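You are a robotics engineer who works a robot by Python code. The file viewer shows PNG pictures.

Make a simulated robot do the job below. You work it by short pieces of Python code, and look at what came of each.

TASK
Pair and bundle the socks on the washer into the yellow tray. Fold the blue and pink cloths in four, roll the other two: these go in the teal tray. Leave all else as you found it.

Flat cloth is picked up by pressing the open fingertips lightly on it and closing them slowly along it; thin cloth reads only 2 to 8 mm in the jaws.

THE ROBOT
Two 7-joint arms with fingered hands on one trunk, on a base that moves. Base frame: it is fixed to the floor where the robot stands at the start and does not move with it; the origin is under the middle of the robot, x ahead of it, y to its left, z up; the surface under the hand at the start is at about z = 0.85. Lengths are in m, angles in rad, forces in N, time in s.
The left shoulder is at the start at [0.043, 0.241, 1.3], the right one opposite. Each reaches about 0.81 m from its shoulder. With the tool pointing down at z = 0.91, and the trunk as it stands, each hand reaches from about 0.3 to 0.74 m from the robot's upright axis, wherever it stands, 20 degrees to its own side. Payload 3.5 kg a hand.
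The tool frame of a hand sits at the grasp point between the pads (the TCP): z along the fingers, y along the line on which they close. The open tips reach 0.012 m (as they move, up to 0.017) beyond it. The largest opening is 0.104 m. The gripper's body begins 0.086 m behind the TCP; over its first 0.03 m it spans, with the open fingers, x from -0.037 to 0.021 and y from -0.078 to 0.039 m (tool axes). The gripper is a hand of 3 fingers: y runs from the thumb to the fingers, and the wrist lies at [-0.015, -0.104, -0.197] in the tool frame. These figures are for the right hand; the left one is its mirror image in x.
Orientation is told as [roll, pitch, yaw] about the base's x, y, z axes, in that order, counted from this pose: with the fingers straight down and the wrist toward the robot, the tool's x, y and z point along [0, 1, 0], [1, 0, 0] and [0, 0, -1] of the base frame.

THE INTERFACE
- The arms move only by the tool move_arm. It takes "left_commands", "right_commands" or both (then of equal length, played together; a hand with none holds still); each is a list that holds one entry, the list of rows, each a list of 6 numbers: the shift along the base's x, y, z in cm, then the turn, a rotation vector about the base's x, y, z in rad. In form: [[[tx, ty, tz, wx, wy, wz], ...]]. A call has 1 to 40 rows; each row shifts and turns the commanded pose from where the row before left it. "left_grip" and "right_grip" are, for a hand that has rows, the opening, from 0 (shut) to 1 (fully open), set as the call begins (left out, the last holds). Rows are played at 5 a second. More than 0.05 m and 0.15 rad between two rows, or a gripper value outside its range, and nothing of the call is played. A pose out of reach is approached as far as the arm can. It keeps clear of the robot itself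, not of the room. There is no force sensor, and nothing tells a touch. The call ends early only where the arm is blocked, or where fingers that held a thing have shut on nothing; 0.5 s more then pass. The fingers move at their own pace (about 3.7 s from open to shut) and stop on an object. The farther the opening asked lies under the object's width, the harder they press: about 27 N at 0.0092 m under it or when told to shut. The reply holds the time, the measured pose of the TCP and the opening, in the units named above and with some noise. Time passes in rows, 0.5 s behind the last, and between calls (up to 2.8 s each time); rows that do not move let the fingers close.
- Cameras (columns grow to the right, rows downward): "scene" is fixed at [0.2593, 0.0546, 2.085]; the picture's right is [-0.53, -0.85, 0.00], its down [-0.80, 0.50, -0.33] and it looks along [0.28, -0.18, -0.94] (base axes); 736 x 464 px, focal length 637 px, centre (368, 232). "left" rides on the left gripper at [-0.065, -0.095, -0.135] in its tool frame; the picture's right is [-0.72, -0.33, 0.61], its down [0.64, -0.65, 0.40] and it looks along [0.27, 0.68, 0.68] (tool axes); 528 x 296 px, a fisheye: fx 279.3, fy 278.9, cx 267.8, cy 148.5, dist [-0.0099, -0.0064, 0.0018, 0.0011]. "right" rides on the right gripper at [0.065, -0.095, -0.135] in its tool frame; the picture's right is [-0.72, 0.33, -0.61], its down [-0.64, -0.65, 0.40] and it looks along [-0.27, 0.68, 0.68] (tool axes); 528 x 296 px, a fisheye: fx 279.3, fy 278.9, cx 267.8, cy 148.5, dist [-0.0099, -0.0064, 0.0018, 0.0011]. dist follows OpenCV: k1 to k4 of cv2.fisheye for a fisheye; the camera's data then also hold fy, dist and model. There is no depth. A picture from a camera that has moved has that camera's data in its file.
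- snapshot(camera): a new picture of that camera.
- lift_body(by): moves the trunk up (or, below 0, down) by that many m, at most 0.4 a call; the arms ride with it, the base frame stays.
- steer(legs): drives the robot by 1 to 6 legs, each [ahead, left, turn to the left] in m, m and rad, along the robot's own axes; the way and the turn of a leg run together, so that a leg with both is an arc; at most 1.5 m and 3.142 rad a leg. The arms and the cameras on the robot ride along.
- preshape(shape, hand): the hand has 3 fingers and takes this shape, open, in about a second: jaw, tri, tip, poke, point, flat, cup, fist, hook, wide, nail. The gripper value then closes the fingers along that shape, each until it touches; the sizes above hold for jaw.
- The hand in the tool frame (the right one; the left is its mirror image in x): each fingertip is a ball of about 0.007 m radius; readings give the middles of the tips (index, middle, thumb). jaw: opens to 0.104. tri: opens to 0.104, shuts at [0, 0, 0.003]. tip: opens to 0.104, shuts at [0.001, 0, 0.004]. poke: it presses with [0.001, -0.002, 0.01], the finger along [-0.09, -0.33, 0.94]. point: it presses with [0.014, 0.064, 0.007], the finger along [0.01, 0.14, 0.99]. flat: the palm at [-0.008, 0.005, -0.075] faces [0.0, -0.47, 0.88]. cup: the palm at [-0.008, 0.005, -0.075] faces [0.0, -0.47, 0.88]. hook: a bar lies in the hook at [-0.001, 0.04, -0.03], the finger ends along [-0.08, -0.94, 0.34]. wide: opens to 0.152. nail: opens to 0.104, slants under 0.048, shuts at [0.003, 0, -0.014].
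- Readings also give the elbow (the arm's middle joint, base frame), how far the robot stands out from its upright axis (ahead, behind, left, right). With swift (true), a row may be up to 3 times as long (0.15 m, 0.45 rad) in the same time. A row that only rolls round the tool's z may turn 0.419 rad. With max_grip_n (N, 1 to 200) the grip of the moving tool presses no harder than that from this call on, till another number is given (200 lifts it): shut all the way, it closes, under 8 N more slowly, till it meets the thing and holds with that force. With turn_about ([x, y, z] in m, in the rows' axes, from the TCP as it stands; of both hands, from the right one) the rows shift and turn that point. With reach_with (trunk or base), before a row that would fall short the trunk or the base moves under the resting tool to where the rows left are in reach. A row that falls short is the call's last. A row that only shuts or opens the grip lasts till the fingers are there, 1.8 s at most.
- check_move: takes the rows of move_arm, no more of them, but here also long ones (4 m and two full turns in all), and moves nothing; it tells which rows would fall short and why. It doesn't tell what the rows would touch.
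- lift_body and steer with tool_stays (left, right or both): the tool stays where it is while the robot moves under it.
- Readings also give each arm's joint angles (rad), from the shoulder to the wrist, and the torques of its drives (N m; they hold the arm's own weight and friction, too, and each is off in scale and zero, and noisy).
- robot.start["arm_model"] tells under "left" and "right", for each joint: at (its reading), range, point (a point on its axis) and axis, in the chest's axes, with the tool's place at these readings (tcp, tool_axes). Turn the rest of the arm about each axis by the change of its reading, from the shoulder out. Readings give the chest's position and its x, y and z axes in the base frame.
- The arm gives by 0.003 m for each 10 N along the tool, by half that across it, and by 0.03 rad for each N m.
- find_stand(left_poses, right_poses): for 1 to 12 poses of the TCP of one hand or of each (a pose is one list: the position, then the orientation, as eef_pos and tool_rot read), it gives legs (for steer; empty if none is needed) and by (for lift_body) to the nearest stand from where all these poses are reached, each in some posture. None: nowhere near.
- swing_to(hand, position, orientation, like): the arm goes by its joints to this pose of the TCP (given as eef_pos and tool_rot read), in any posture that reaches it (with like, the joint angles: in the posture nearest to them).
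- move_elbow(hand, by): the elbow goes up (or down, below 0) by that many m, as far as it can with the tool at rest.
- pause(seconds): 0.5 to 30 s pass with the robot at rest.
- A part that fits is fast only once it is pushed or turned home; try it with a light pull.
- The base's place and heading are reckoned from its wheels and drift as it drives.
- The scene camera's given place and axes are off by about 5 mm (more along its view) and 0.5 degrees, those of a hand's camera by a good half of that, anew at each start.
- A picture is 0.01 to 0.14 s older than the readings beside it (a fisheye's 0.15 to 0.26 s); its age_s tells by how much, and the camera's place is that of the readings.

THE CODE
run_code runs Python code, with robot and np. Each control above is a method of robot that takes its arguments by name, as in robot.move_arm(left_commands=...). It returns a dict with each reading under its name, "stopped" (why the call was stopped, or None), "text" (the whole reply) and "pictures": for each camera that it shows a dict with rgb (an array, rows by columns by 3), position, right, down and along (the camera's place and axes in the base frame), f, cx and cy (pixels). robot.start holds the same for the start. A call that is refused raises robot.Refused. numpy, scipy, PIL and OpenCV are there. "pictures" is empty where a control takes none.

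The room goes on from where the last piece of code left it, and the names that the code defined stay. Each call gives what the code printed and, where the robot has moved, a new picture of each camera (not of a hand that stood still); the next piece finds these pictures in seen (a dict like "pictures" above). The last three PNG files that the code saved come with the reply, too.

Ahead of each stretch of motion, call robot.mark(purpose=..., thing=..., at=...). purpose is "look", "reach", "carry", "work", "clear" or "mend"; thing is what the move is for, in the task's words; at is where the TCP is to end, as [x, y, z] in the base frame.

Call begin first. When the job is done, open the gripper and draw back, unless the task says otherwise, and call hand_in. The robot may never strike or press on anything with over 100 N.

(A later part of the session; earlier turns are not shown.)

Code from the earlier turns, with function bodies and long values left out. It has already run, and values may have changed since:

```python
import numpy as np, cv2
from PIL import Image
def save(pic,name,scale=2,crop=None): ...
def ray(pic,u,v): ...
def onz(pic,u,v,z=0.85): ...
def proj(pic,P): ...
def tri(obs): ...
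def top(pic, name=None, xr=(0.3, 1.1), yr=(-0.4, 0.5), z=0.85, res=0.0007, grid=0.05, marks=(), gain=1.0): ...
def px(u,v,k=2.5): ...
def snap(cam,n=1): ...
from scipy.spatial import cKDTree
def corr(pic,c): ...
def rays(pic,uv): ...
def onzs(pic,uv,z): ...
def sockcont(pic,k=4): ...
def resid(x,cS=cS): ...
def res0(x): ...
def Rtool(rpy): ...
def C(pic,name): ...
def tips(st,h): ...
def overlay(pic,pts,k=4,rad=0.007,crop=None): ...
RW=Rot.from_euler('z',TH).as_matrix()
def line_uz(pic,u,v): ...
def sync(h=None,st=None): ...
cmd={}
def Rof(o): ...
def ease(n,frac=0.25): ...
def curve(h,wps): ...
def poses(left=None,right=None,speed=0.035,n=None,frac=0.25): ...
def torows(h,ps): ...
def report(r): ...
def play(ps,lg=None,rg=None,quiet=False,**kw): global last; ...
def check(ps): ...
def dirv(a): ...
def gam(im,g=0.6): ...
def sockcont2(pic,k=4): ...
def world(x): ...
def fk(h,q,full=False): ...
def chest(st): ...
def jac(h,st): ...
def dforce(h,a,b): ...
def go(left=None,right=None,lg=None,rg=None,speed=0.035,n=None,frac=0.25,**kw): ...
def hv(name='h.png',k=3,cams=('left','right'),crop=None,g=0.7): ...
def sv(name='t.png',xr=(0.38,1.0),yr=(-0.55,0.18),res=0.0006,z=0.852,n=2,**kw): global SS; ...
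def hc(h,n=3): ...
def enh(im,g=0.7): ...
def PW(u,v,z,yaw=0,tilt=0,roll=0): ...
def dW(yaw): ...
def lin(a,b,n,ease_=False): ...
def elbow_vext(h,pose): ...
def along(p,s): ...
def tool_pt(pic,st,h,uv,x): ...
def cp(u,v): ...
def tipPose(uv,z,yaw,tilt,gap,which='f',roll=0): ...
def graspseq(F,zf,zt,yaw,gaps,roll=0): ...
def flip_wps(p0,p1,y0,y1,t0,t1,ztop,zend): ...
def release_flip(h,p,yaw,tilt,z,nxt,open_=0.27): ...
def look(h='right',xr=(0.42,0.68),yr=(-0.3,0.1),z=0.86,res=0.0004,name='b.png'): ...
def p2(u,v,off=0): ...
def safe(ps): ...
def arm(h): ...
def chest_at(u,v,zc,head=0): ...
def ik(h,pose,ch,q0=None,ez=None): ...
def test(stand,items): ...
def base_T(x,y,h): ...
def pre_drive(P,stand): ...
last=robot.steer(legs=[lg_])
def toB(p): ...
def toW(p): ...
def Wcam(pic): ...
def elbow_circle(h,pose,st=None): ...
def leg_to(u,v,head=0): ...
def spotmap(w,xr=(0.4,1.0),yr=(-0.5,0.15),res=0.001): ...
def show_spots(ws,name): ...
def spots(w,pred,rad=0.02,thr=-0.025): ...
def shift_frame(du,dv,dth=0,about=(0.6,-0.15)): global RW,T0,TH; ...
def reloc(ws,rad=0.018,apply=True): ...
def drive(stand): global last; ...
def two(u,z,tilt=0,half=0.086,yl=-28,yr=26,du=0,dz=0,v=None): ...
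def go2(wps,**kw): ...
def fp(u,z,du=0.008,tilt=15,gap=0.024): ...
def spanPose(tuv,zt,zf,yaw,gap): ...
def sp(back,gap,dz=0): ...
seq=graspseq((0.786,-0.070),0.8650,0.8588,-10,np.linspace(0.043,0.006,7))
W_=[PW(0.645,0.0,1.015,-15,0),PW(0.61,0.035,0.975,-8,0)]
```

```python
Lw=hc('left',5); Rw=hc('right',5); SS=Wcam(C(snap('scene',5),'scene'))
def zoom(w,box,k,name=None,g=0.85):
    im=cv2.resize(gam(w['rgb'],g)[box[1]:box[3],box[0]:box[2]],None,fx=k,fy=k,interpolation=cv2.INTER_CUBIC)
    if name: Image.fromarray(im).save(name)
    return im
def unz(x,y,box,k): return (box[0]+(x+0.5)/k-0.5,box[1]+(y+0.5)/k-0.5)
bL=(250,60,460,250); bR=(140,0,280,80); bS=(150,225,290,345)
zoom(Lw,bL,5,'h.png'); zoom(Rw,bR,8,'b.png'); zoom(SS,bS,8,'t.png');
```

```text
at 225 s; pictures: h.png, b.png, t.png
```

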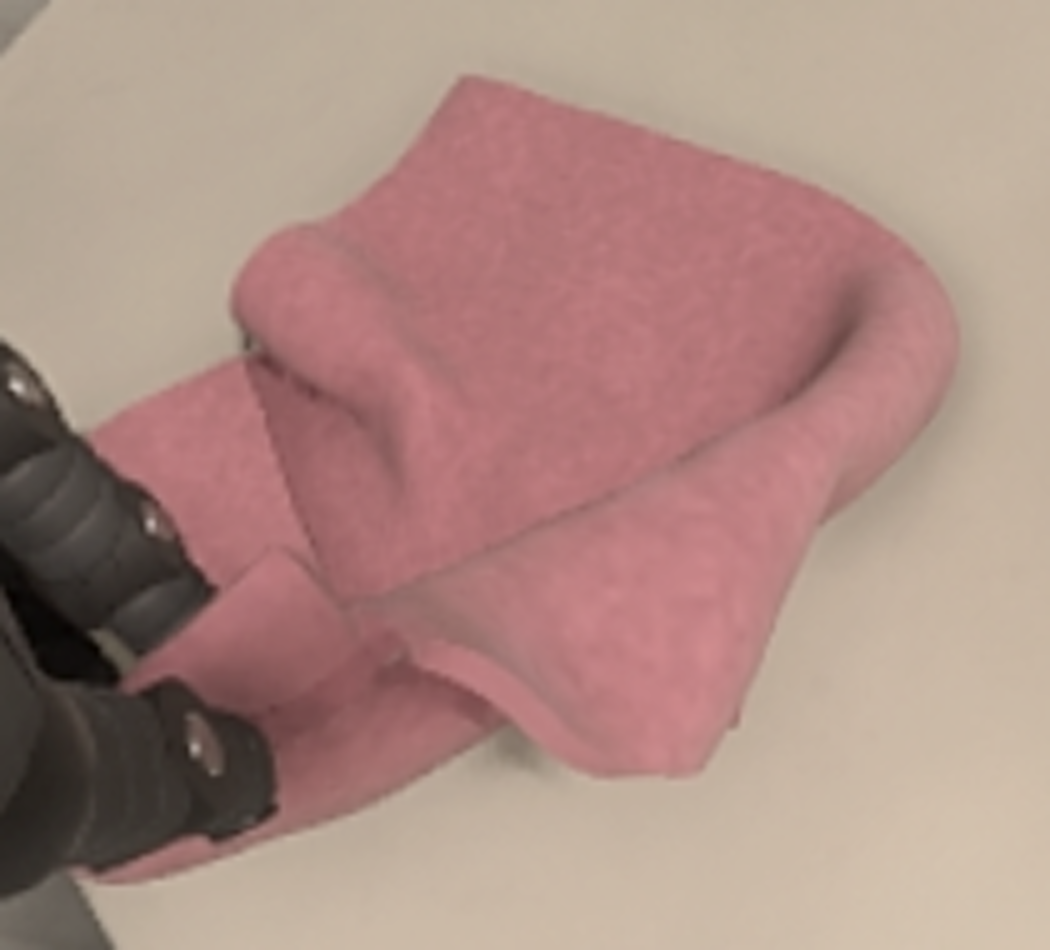

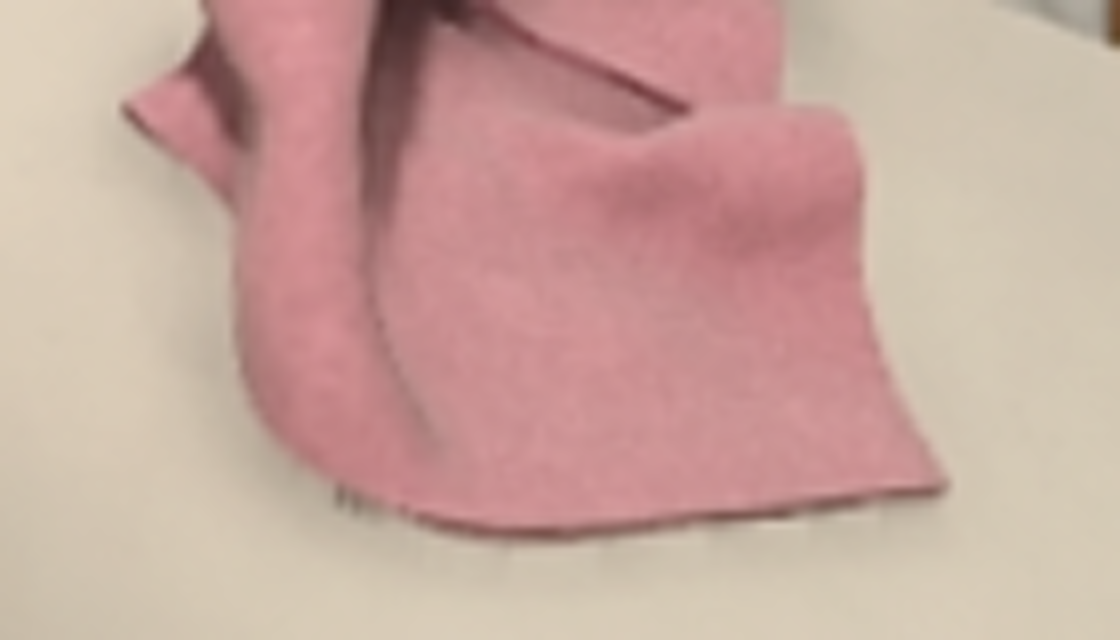

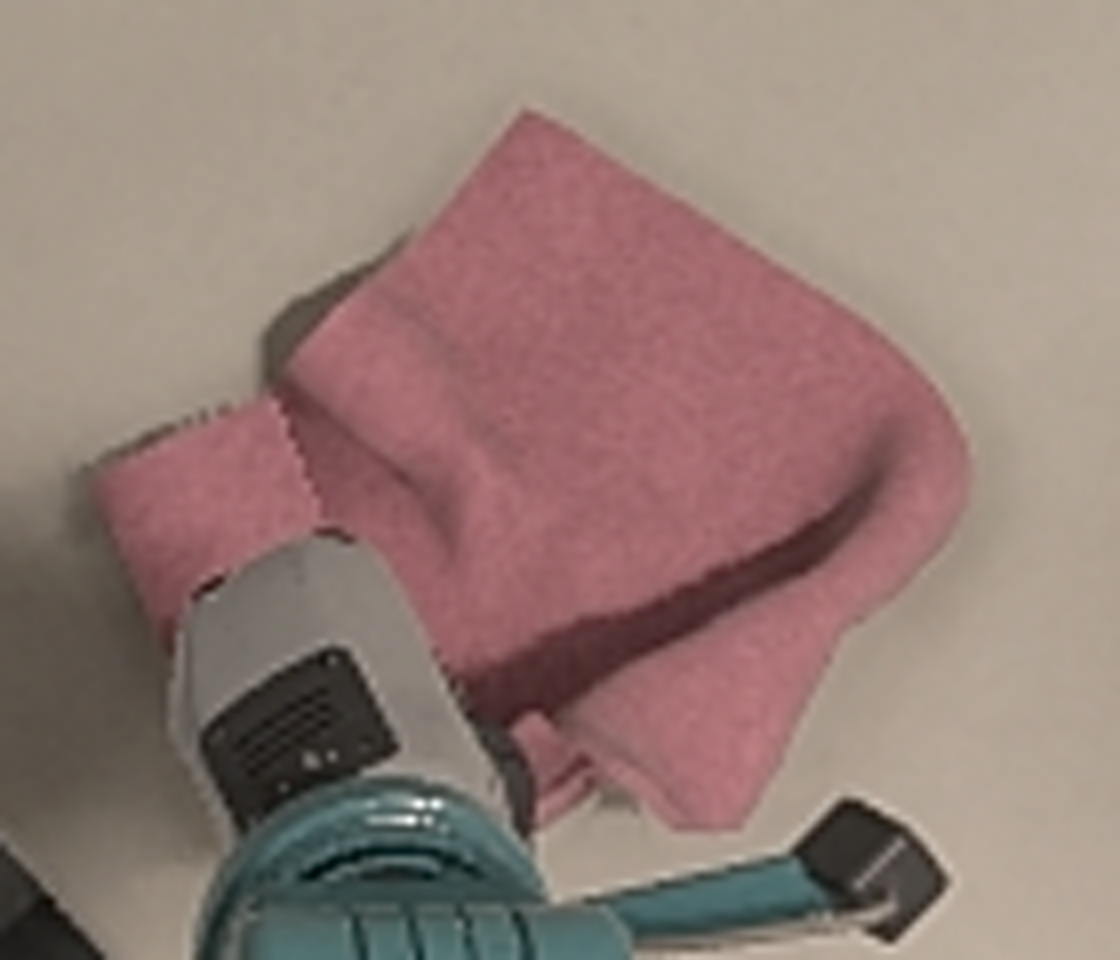

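```python
print(tri([(Lw,*unz(735,725,bL,5)),(Rw,*unz(125,108,bR,8))]))
W_=[PW(0.625,0.0,1.03,0,0),PW(0.605,-0.07,1.058,18,0),PW(0.575,-0.14,1.058,35,0)]
Rr_=[PW(0.555,-0.33,0.965,40,0),PW(0.54,-0.35,0.955,40,0),PW(0.53,-0.36,0.95,40,0)]
robot.mark(purpose='work',thing='pink cloth',at=[float(x) for x in W_[-1][0]])
go(W_,Rr_,speed=0.028)
sv('t.png',xr=(0.42,0.92),yr=(-0.4,0.12),res=0.0006,z=0.86,grid=0.05)
hv('h.png',2)
```

```text
(array([ 0.5966, -0.0117,  0.8489]), [0.0006, 0.0006])
t 228.0 stopped None
  l [ 0.5883 -0.0014  1.0582] W [ 0.5748 -0.1383] err mm [-0.6  1.6  0.2] rot [ 0.004 -0.001 -0.001] gap 0.0 tipz [1.054  1.0525 1.0544] tq [12.49, 0.42, 6.67, -1.61, -0.72, -0.14, 0.03]
  r [ 0.5948 -0.2275  0.9502] W [ 0.5299 -0.36  ] err mm [-0.1  0.   0.2] rot [ 0.001 -0.004  0.   ] gap 0.0463 tipz [0.9457 0.9455 0.947 ] tq [10.96, 0.98, 5.86, 0.53, -0.3, 0.38, 0.01]
  rows 11 wall 9 s
at 228 s; pictures: scene, right, left, t.png, h.png
```

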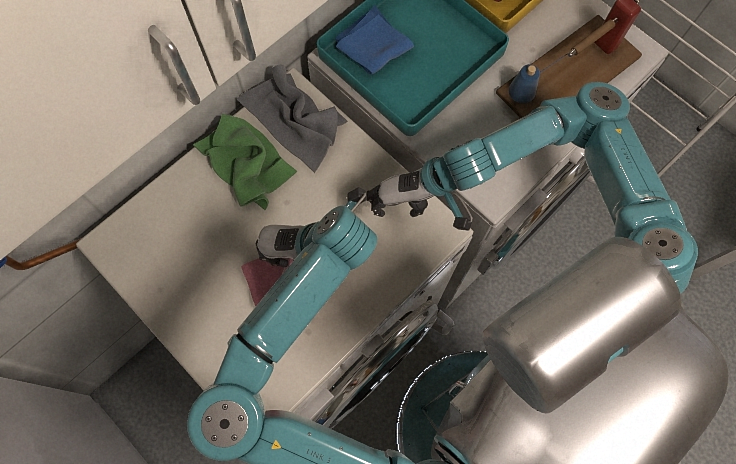

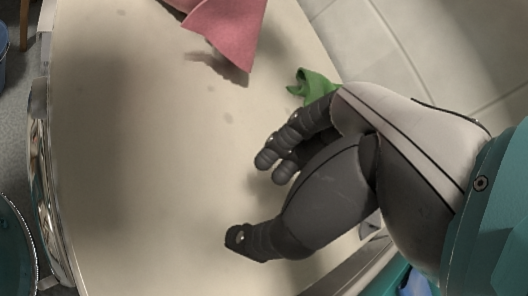

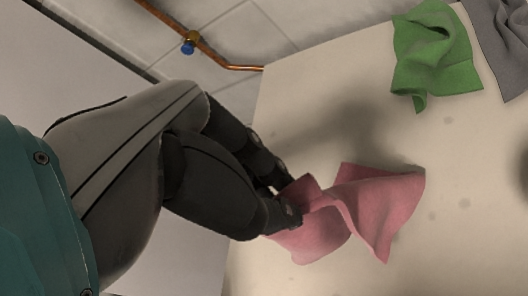

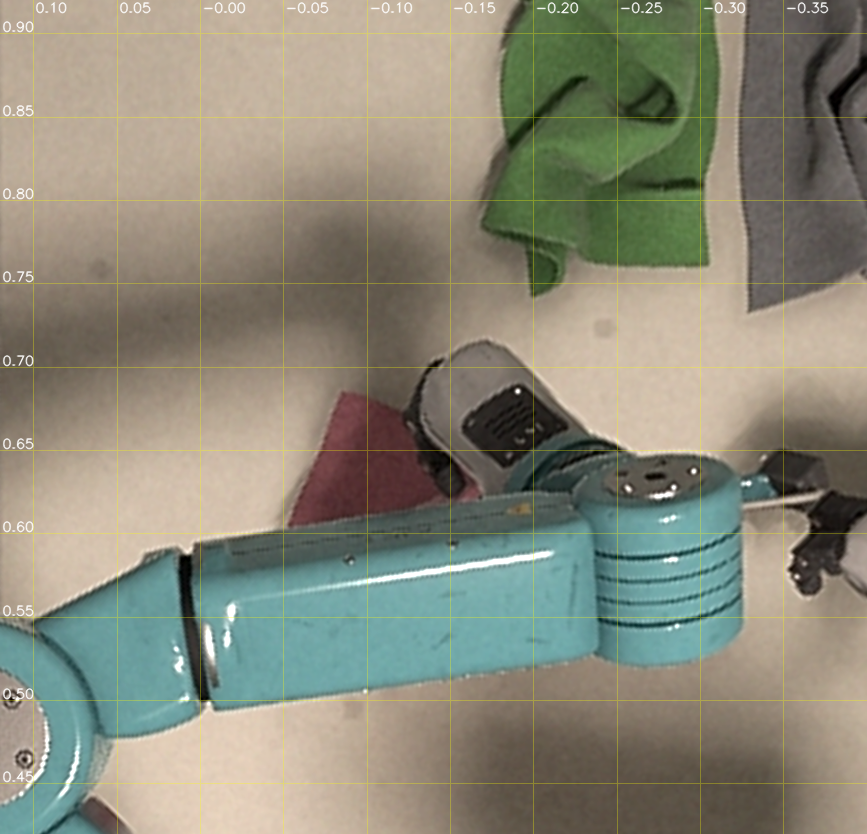

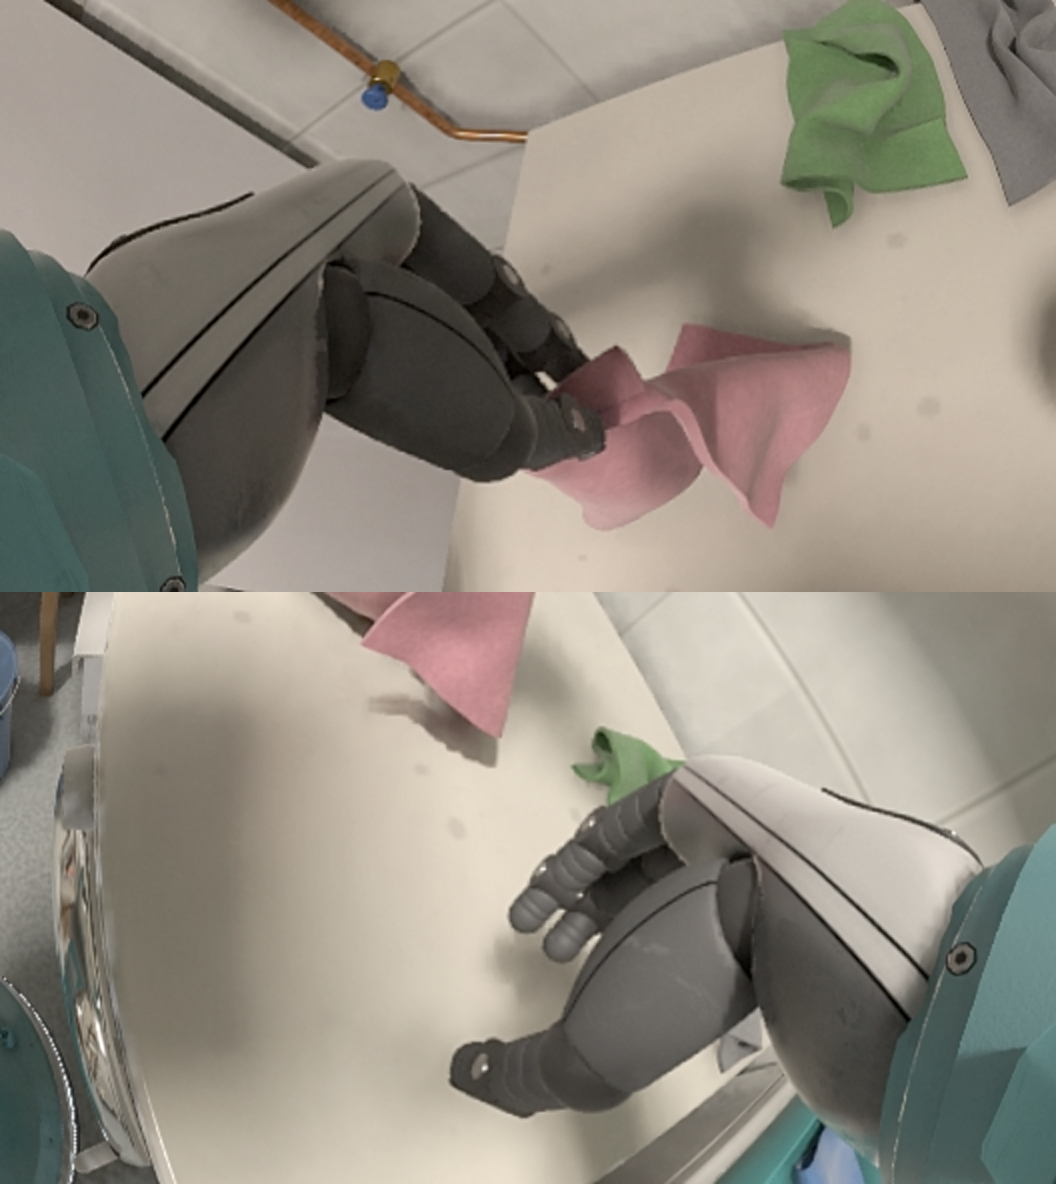

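```python
Lw=hc('left',3); Rw=hc('right',3)
print('B',tri([(Lw,385.5,263.5),(Rw,181,25.5)])); print('fold',tri([(Lw,425,170),(Rw,250,73)]))
print('D',onz(Lw,342,162,0.852), 'C side',onz(Lw,300,264,0.87))
```

```text
B (array([ 0.542 , -0.168 ,  0.9048]), [0.0005, 0.0005])
fold (array([ 0.6468, -0.2042,  0.8788]), [0.0021, 0.0021])
D [ 0.6851 -0.0828  0.852 ] C side [ 0.536  -0.0432  0.87  ]
at 228 s; pictures: none, as the robot has not moved
```

```python
W_=[PW(0.576,-0.128,1.0,35,0),PW(0.57,-0.075,0.955,22,0),PW(0.55,-0.015,0.895,0,5)]
robot.mark(purpose='work',thing='pink cloth',at=[float(x) for x in W_[-1][0]])
go(W_,None,speed=0.022)
sv('t.png',xr=(0.42,0.92),yr=(-0.4,0.12),res=0.0006,z=0.86,grid=0.05)
hv('h.png',2)
```

```text
t 231.7 stopped None
  l [0.5356 0.114  0.8951] W [ 0.5496 -0.0139] err mm [-0.6  1.   0.1] rot [-0.002 -0.003 -0.001] gap 0.0 tipz [0.8905 0.8898 0.8925] tq [9.88, 0.15, 6.7, -0.04, -0.38, 0.07, -0.04]
  r [ 0.595  -0.2276  0.9501] W [ 0.53   -0.3601] err mm [ 0.1 -0.1  0.1] rot [ 0.002 -0.004  0.001] gap 0.0463 tipz [0.9456 0.9454 0.9469] tq [10.66, 0.54, 5.78, 0.56, -0.28, 0.37, 0.03]
  rows 14 wall 12 s
at 232 s; pictures: scene, left, t.png, h.png
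```

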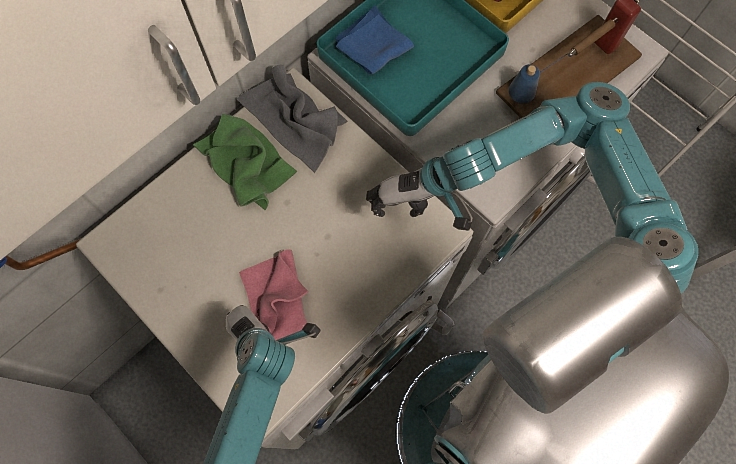

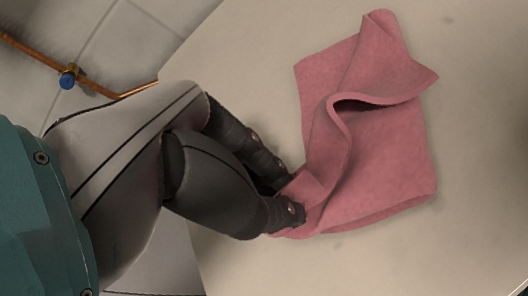

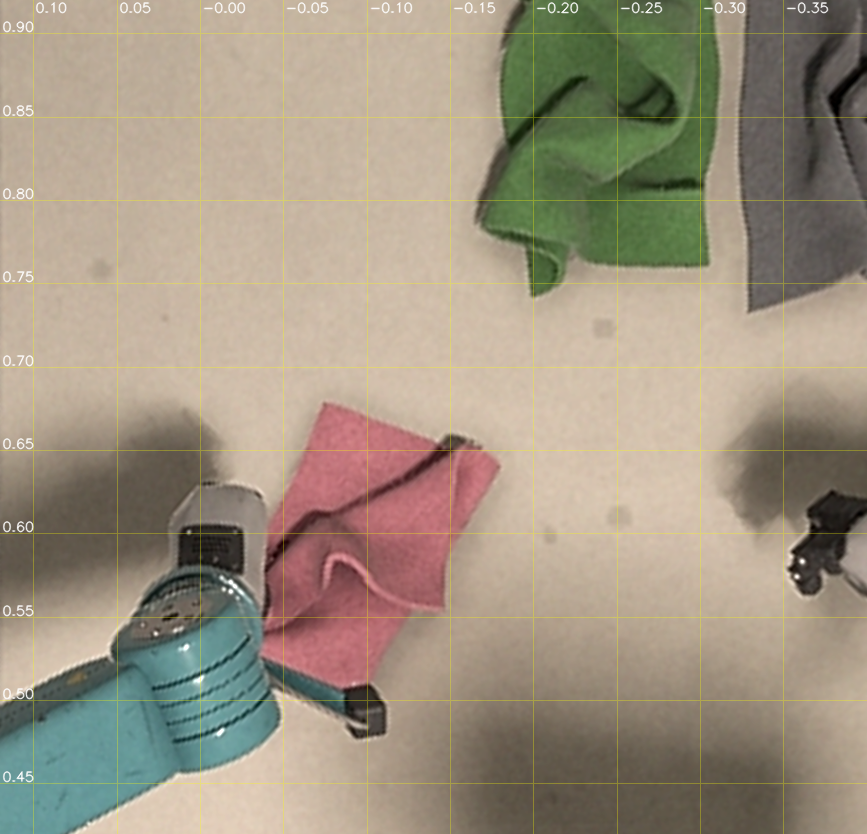

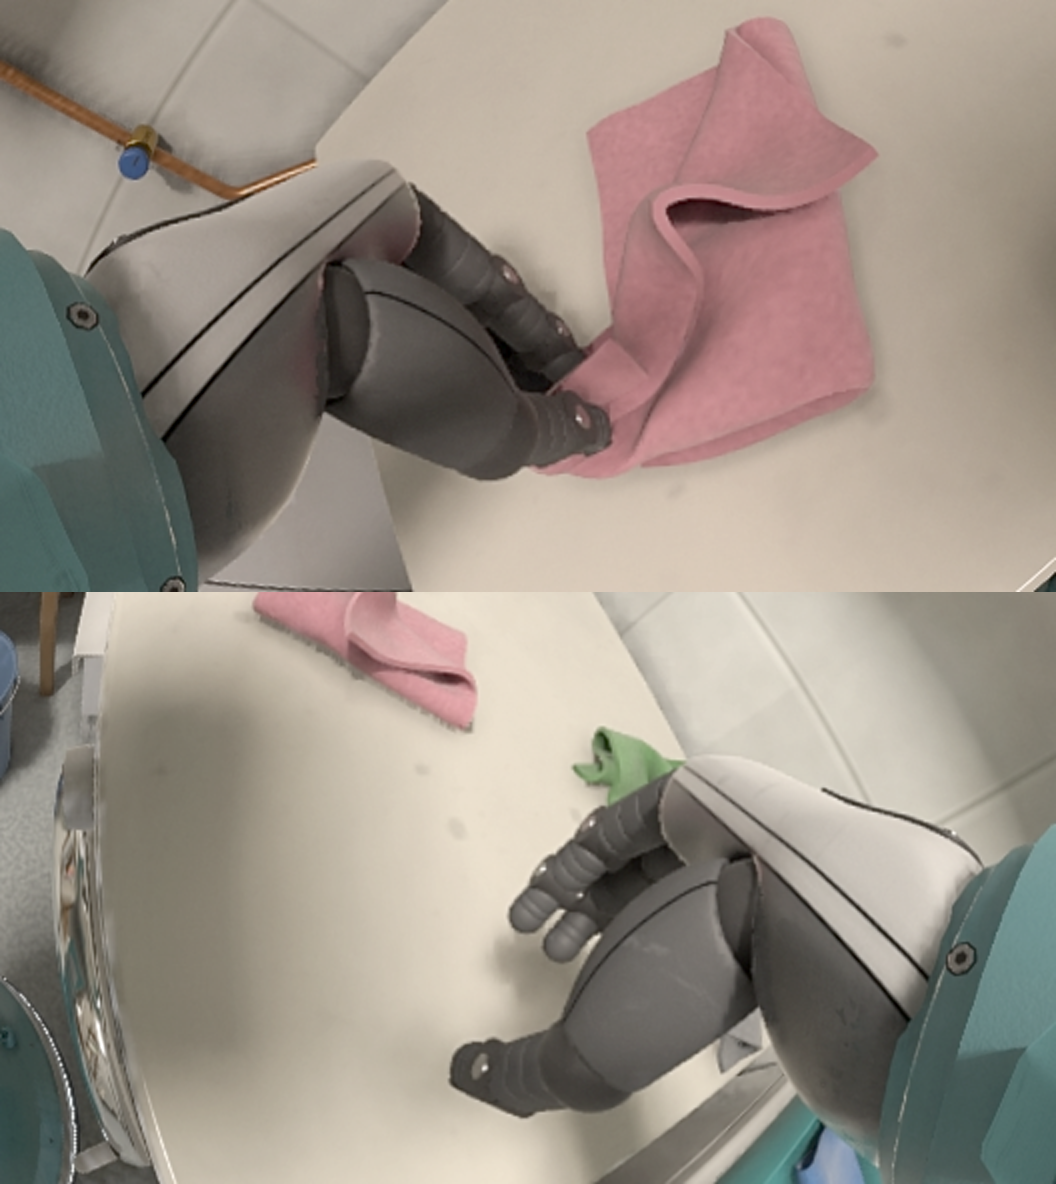

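```python
Lw=hc('left',5); Rw=hc('right',5); SS=Wcam(C(snap('scene',5),'scene'))
bL=(270,0,460,250); bR=(115,0,255,80); bS=(220,235,330,345)
zoom(Lw,bL,4,'h.png'); zoom(Rw,bR,8,'b.png'); zoom(SS,bS,8,'t.png');
```

```text
at 233 s; pictures: h.png, b.png, t.png
```

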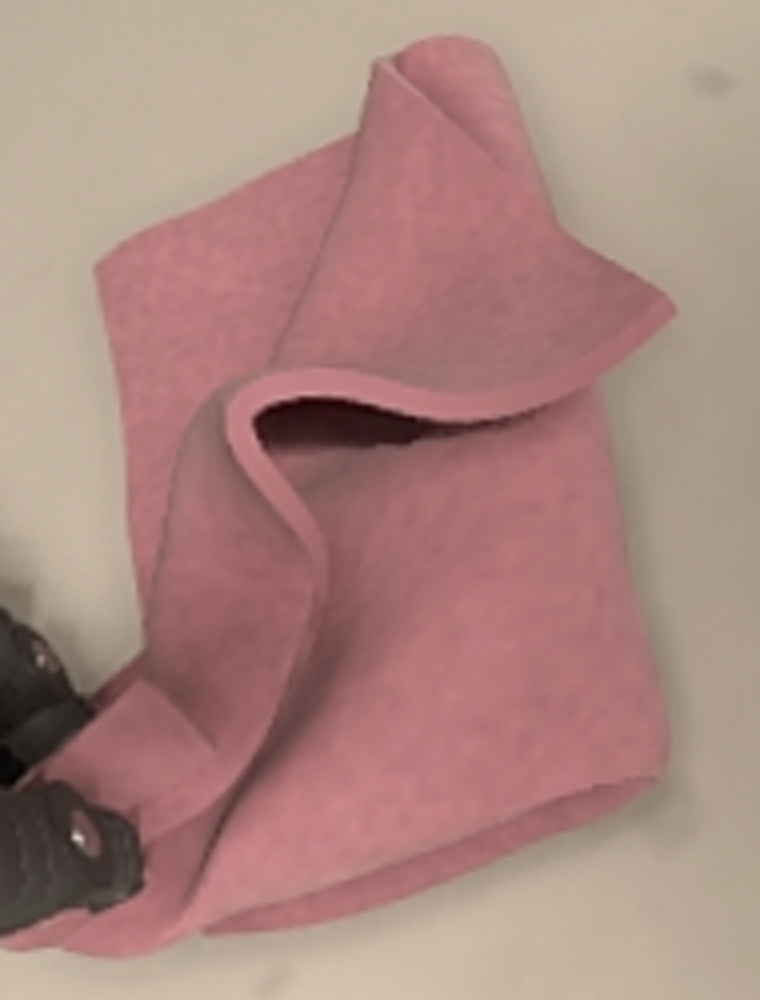

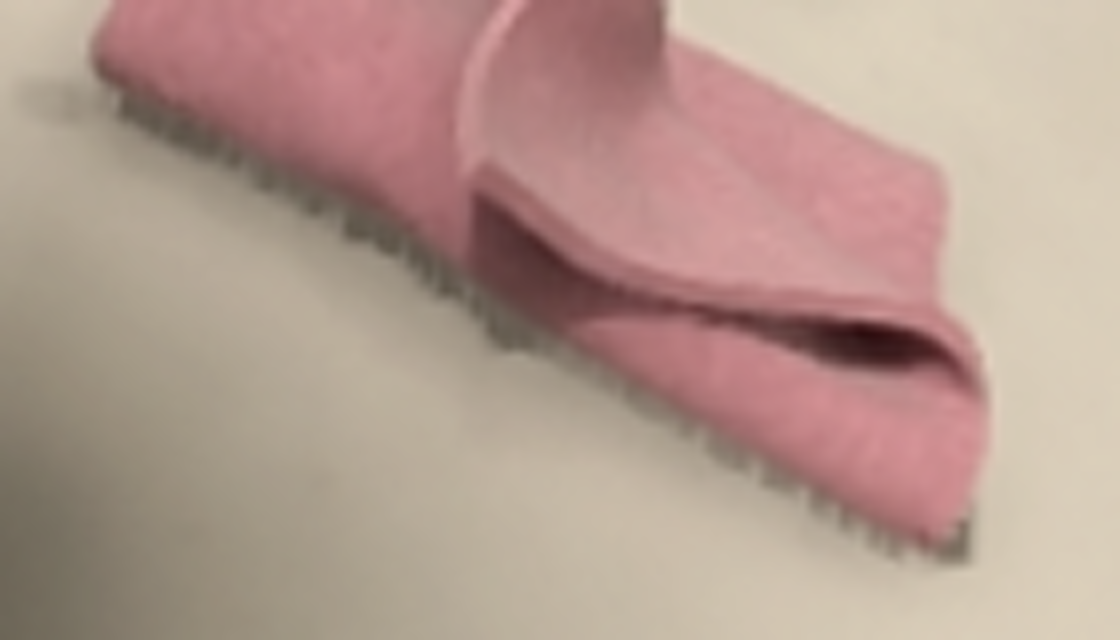

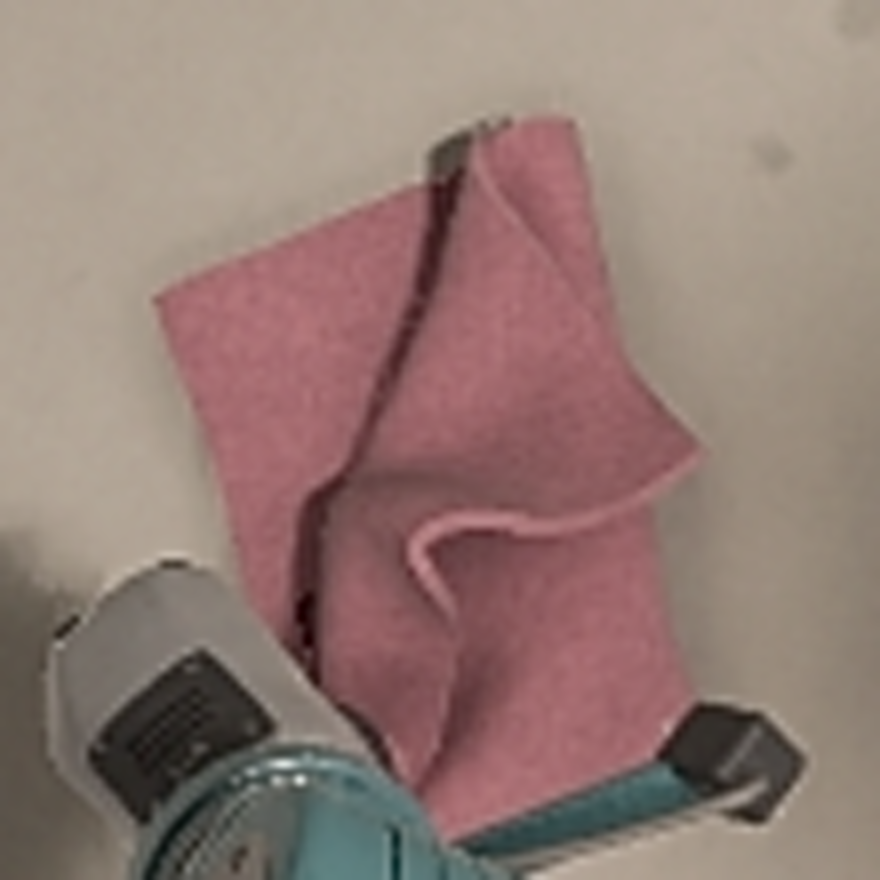

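```python
print('B',tri([(Lw,*unz(676,312,bL,4)),(Rw,*unz(482,172,bR,8)),(SS,*unz(706,452,bS,8))]))
print('B LR',tri([(Lw,*unz(676,312,bL,4)),(Rw,*unz(482,172,bR,8))]))
print('fold far top',tri([(Lw,*unz(385,60,bL,4)),(Rw,*unz(935,310,bR,8)),(SS,*unz(478,140,bS,8))]))
print('fold far low',tri([(Lw,*unz(480,42,bL,4)),(Rw,*unz(950,535,bR,8)),(SS,*unz(572,122,bS,8))]))
print('fold near',tri([(Lw,*unz(665,770,bL,4)),(Rw,*unz(95,55,bR,8))]))
# edge of the top layer: intersect the right camera's edge points with the scene's edge line
def edge3(wA,pA,wB,polyB):
    o,d=ray(wA,*pA); ts=np.linspace(0.05,1.4,6000); Pp=o+ts[:,None]*d; uv_=proj(wB,Pp)
    polyB=np.array(polyB,float); dense=np.vstack([np.linspace(a_,b_,60) for a_,b_ in zip(polyB[:-1],polyB[1:])])
    dist=cKDTree(dense).query(uv_)[0]; return Pp[dist.argmin()].round(4),round(dist.min(),2)
polyL=[unz(x,y,bL,4) for x,y in [(676,312),(620,268),(556,226),(470,140),(385,60)]]
for p_ in [(540,220),(600,265),(680,290),(780,300)]: print(edge3(Rw,unz(*p_,bR,8),Lw,polyL))
polyS=[unz(x,y,bS,8) for x,y in [(706,452),(650,495),(590,522),(540,524),(480,518),(425,530),(415,560),(455,620)]]
for p_ in [(600,375),(520,402),(450,405),(380,385),(310,380),(245,420)]: print(edge3(Lw,unz(*p_,bL,4),SS,polyS))
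top(SS,'t.png',xr=(0.48,0.70),yr=(-0.24,0.0),z=0.87,res=0.0003,grid=0.02);
```

```text
B (array([ 0.548 , -0.1408,  0.885 ]), [0.0024, 0.0014, 0.0021])
B LR (array([ 0.5483, -0.1392,  0.8843]), [0.0015, 0.0015])
fold far top (array([ 0.6399, -0.1505,  0.8804]), [0.0028, 0.0065, 0.0088])
fold far low (array([ 0.6421, -0.1776,  0.8588]), [0.003, 0.0007, 0.0026])
fold near (array([ 0.5005, -0.0919,  0.8585]), [0.0003, 0.0003])
(array([ 0.5622, -0.1408,  0.8787]), np.float64(0.12))
(array([ 0.5753, -0.1425,  0.873 ]), np.float64(0.16))
(array([ 0.5906, -0.1435,  0.8713]), np.float64(0.17))
(array([ 0.6074, -0.1451,  0.8743]), np.float64(0.15))
(array([ 0.5533, -0.1251,  0.8737]), np.float64(0.07))
(array([ 0.5578, -0.1111,  0.8769]), np.float64(0.03))
(array([ 0.5661, -0.1021,  0.8772]), np.float64(0.02))
(array([ 0.5717, -0.0945,  0.8868]), np.float64(0.03))
(array([ 0.5755, -0.0859,  0.8951]), np.float64(0.01))
(array([ 0.5704, -0.0737,  0.9047]), np.float64(0.02))
at 233 s; pictures: t.png
```

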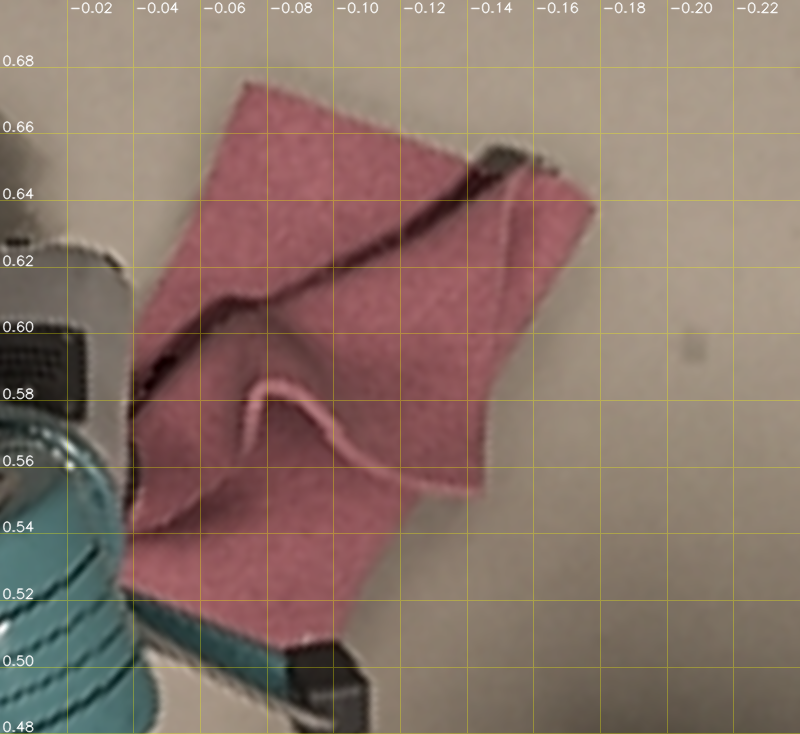

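```python
Bt=np.array([0.548,-0.141]); d_=dW(42)
F=Bt+0.036*d_
seq=graspseq(F,0.877,0.8725,42,np.linspace(0.043,0.004,7))
pre=(seq[0][0]+[0,0,0.035],seq[0][1])
Rr_=[PW(0.535,-0.27,0.955,41,-2),PW(0.548,-0.17,0.94,42,-4),pre]
W_=[PW(0.55,-0.004,0.896,0,5),PW(0.55,0.007,0.897,0,5),PW(0.55,0.016,0.898,0,5)]
robot.mark(purpose='reach',thing='pink cloth',at=[float(x) for x in pre[0]])
go(W_,Rr_,speed=0.03,rg=0.415)
Lw=hc('left',4); Rw=hc('right',4)
bL=(290,0,480,200); bR=(150,100,350,296)
zoom(Lw,bL,5,'h.png'); zoom(Rw,bR,5,'b.png');
print(toW(tips(last,'right')))
```

```text
t 236.3 stopped None
  l [0.5288 0.1443 0.898 ] W [0.5499 0.0171] err mm [-0.4  1.1 -0. ] rot [-0.003 -0.004  0.001] gap 0.0 tipz [0.8934 0.8927 0.8951] tq [9.03, -0.51, 6.5, 0.16, -0.45, 0.19, 0.01]
  r [ 0.5661 -0.0046  0.9138] W [ 0.5525 -0.1364] err mm [-0.9 -0.5  0.6] rot [-0.005 -0.    -0.004] gap 0.0437 tipz [0.9121 0.9116 0.909 ] tq [12.59, -2.45, 6.1, 1.6, -0.28, 0.28, 0.03]
  rows 10 wall 11 s
[[ 0.5704 -0.1129  0.9121]
 [ 0.5815 -0.1247  0.9116]
 [ 0.5317 -0.1555  0.909 ]]
at 236 s; pictures: scene, right, left, h.png, b.png
```

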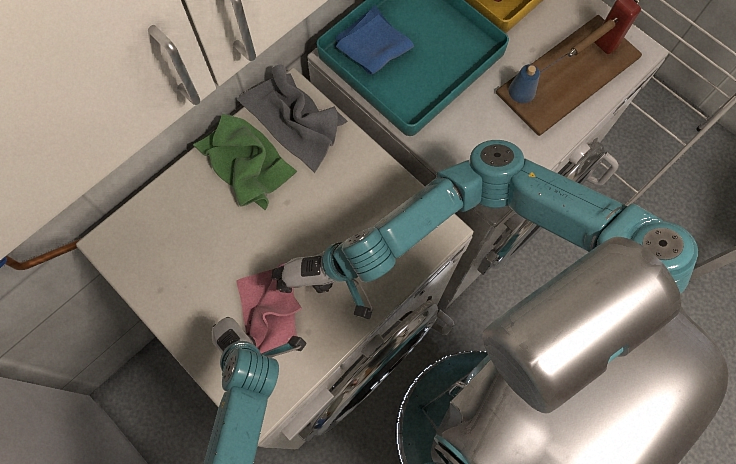

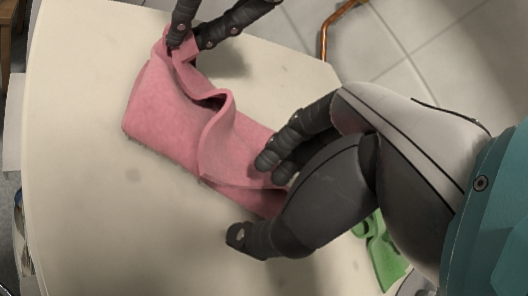

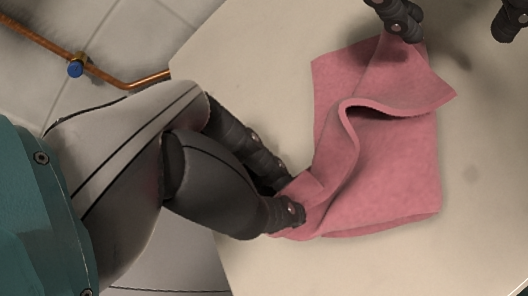

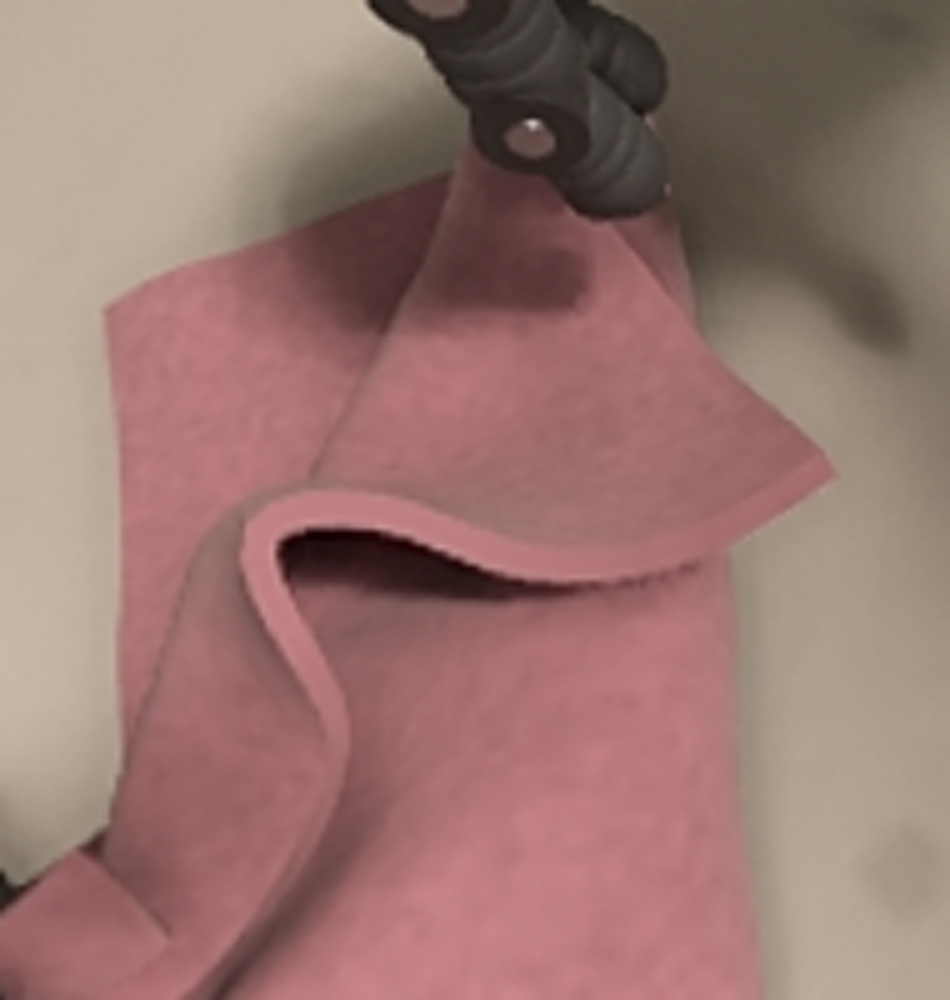

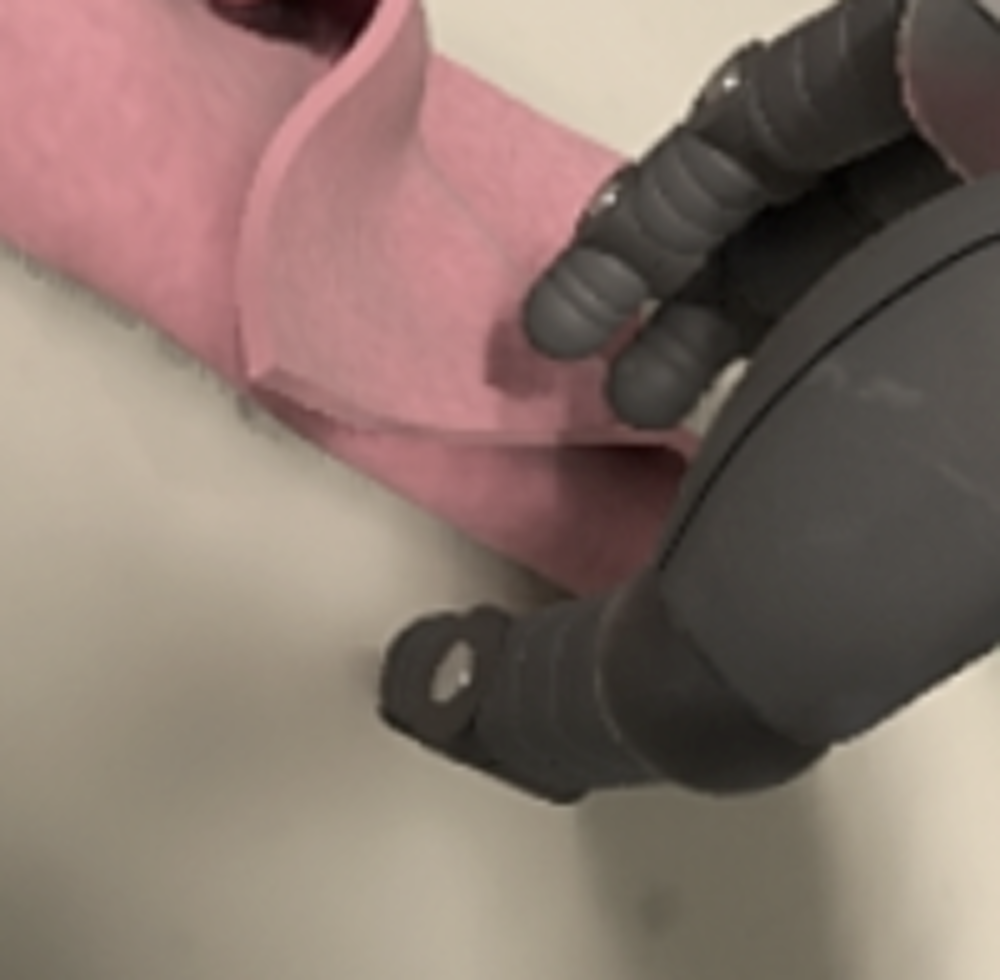

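```python
print('B',tri([(Lw,*unz(830,465,bL,5)),(Rw,*unz(258,374,bR,5))]))
polyL=[unz(x,y,bL,5) for x,y in [(825,458),(770,405),(710,350),(610,225)]]
for p_ in [(330,405),(400,425),(470,432),(550,430)]: print(edge3(Rw,unz(*p_,bR,5),Lw,polyL))
polyR=[unz(x,y,bR,5) for x,y in [(255,372),(245,300),(255,200),(285,130),(350,70),(400,0)]]
for p_ in [(760,510),(690,552),(620,565),(540,562),(470,538),(400,512)]: print(edge3(Lw,unz(*p_,bL,5),Rw,polyR))
print([onz(Lw,*unz(x,y,bL,5),0.858) for x,y in [(705,330),(735,600),(750,850)]])
```

```text
B (array([ 0.5332, -0.109 ,  0.8848]), [0.0008, 0.0008])
(array([ 0.5501, -0.1127,  0.8774]), np.float64(0.1))
(array([ 0.566 , -0.116 ,  0.8722]), np.float64(0.16))
(array([ 0.5795, -0.1191,  0.8724]), np.float64(0.2))
(array([ 0.5927, -0.1223,  0.8769]), np.float64(6.06))
(array([ 0.5344, -0.0976,  0.8847]), np.float64(1.63))
(array([ 0.5435, -0.0913,  0.8699]), np.float64(2.86))
(array([ 0.5538, -0.0853,  0.8602]), np.float64(0.02))
(array([ 0.5502, -0.0727,  0.8832]), np.float64(0.08))
(array([ 0.5556, -0.0672,  0.8898]), np.float64(0.04))
(array([ 0.5623, -0.0624,  0.8944]), np.float64(0.04))
[array([ 0.5745, -0.1237,  0.858 ]), array([ 0.5388, -0.0944,  0.858 ]), array([ 0.5108, -0.0724,  0.858 ])]
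at 236 s; pictures: none, as the robot has not moved
```

```python
Bt=np.array([0.533,-0.109]); d_=dW(36)
F=Bt+0.038*d_
seq=graspseq(F,0.8775,0.8725,36,np.linspace(0.043,0.003,7))
robot.mark(purpose='reach',thing='pink cloth',at=[float(x) for x in seq[-1][0]])
go(None,[(seq[0][0]+[0,0,0.02]-np.r_[RW[:2,:2]@d_*0.002,0],seq[0][1]),seq[0]],speed=0.018)
Lw=hc('left',2); Rw=hc('right',2)
zoom(Lw,bL,4,'h.png'); zoom(Rw,bR,4,'b.png');
```

```text
t 237.8 stopped None
  l [0.5288 0.1442 0.898 ] W [0.5499 0.017 ] err mm [-0.4  1.  -0. ] rot [-0.003 -0.002  0.001] gap 0.0 tipz [0.8934 0.8927 0.8951] tq [8.9, 0.04, 6.48, 0.26, -0.43, 0.21, 0.02]
  r [0.5462 0.0243 0.88  ] W [ 0.5396 -0.1037] err mm [-0.8 -0.4  1.5] rot [ 0.001 -0.001 -0.002] gap 0.0437 tipz [0.8787 0.8782 0.8748] tq [11.25, -1.68, 5.97, 1.4, -0.49, 0.13, 0.07]
  rows 5 wall 6 s
at 238 s; pictures: scene, right, h.png, b.png
```

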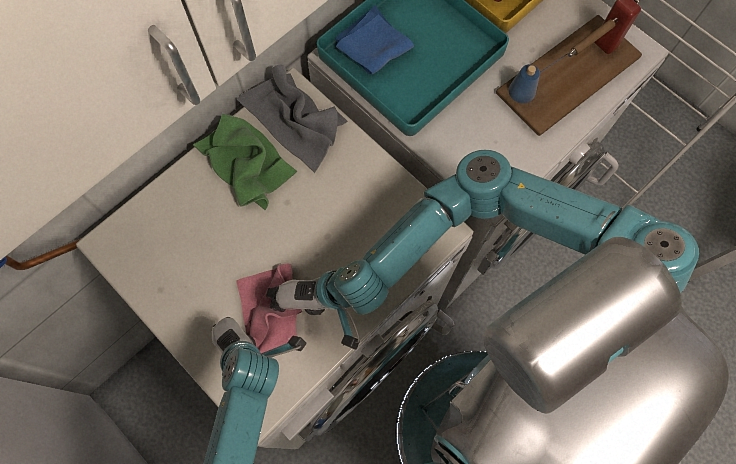

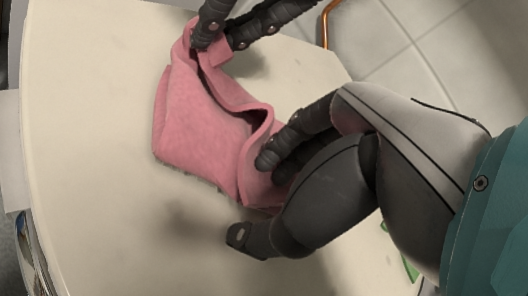

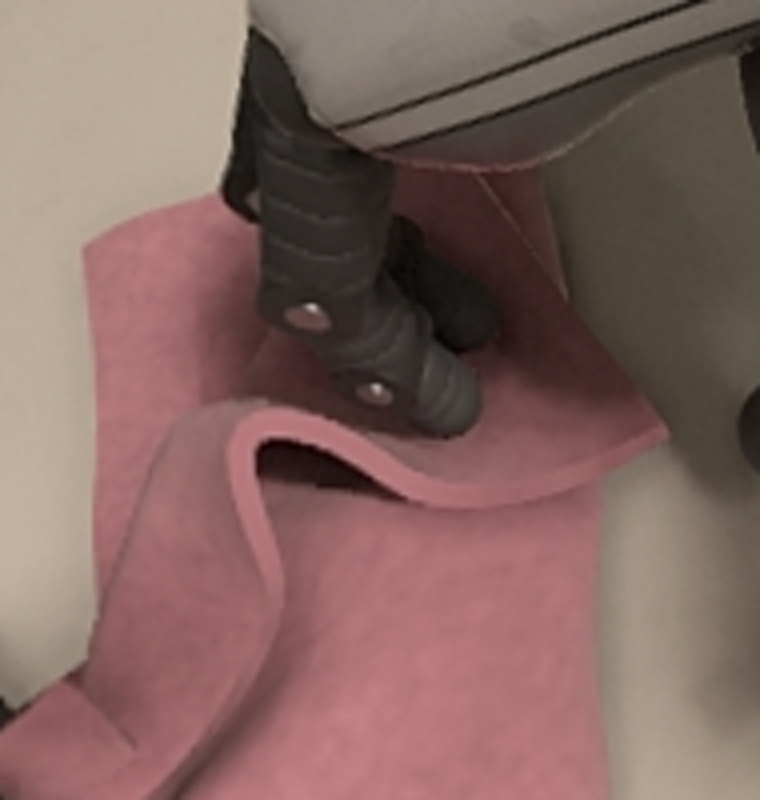

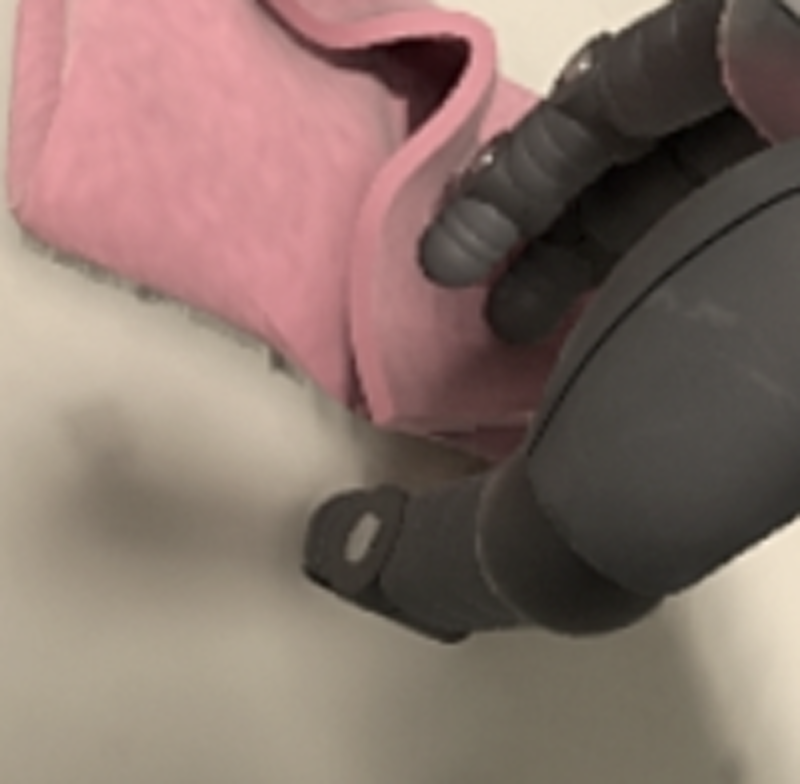

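```python
print('B',tri([(Lw,*unz(665,435,bL,4)),(Rw,*unz(385,425,bR,4))]))
gs=np.linspace(0.043,0.003,8); zts=[0.868,0.8665,0.867,0.8685,0.8705,0.872,0.873,0.8735]
seq=[graspseq(F,0.876,zt,36,[g_])[0] for g_,zt in zip(gs,zts)]
print([round(float(np.degrees(np.arcsin(-(P_[1][2,1])))),1) for P_ in seq])
play(safe({'right':seq+[seq[-1]]}),rg=0,max_grip_n=14)
print(last['right_fingertips'])
Lw=hc('left',2); Rw=hc('right',2)
zoom(Lw,bL,4,'h.png'); zoom(Rw,bR,4,'b.png');
```

```text
B (array([ 0.5307, -0.1069,  0.8719]), [0.0014, 0.0014])
[-8.1, -10.7, -11.4, -10.8, -9.3, -8.1, -7.6, -8.5]
t 240.1 stopped None
  l [0.5288 0.1442 0.898 ] W [0.5499 0.017 ] err mm [-0.4  1.  -0. ] rot [-0.002 -0.004  0.001] gap 0.0 tipz [0.8934 0.8927 0.8951] tq [9.1, -0.05, 6.7, 0.26, -0.46, 0.23, 0.03]
  r [0.5597 0.0396 0.8793] W [ 0.5562 -0.0919] err mm [-0.3 -0.   1.1] rot [ 0.    -0.    -0.002] gap 0.0 tipz [0.8754 0.875  0.8729] tq [11.78, -2.77, 5.74, 1.14, -0.4, 0.15, 0.04]
  rows 9 wall 13 s
[[0.0059, 0.0055, 0.0048], [-0.012, 0.0031, 0.0048], [-0.0003, -0.0107, 0.0049]]
at 240 s; pictures: scene, right, h.png, b.png
```

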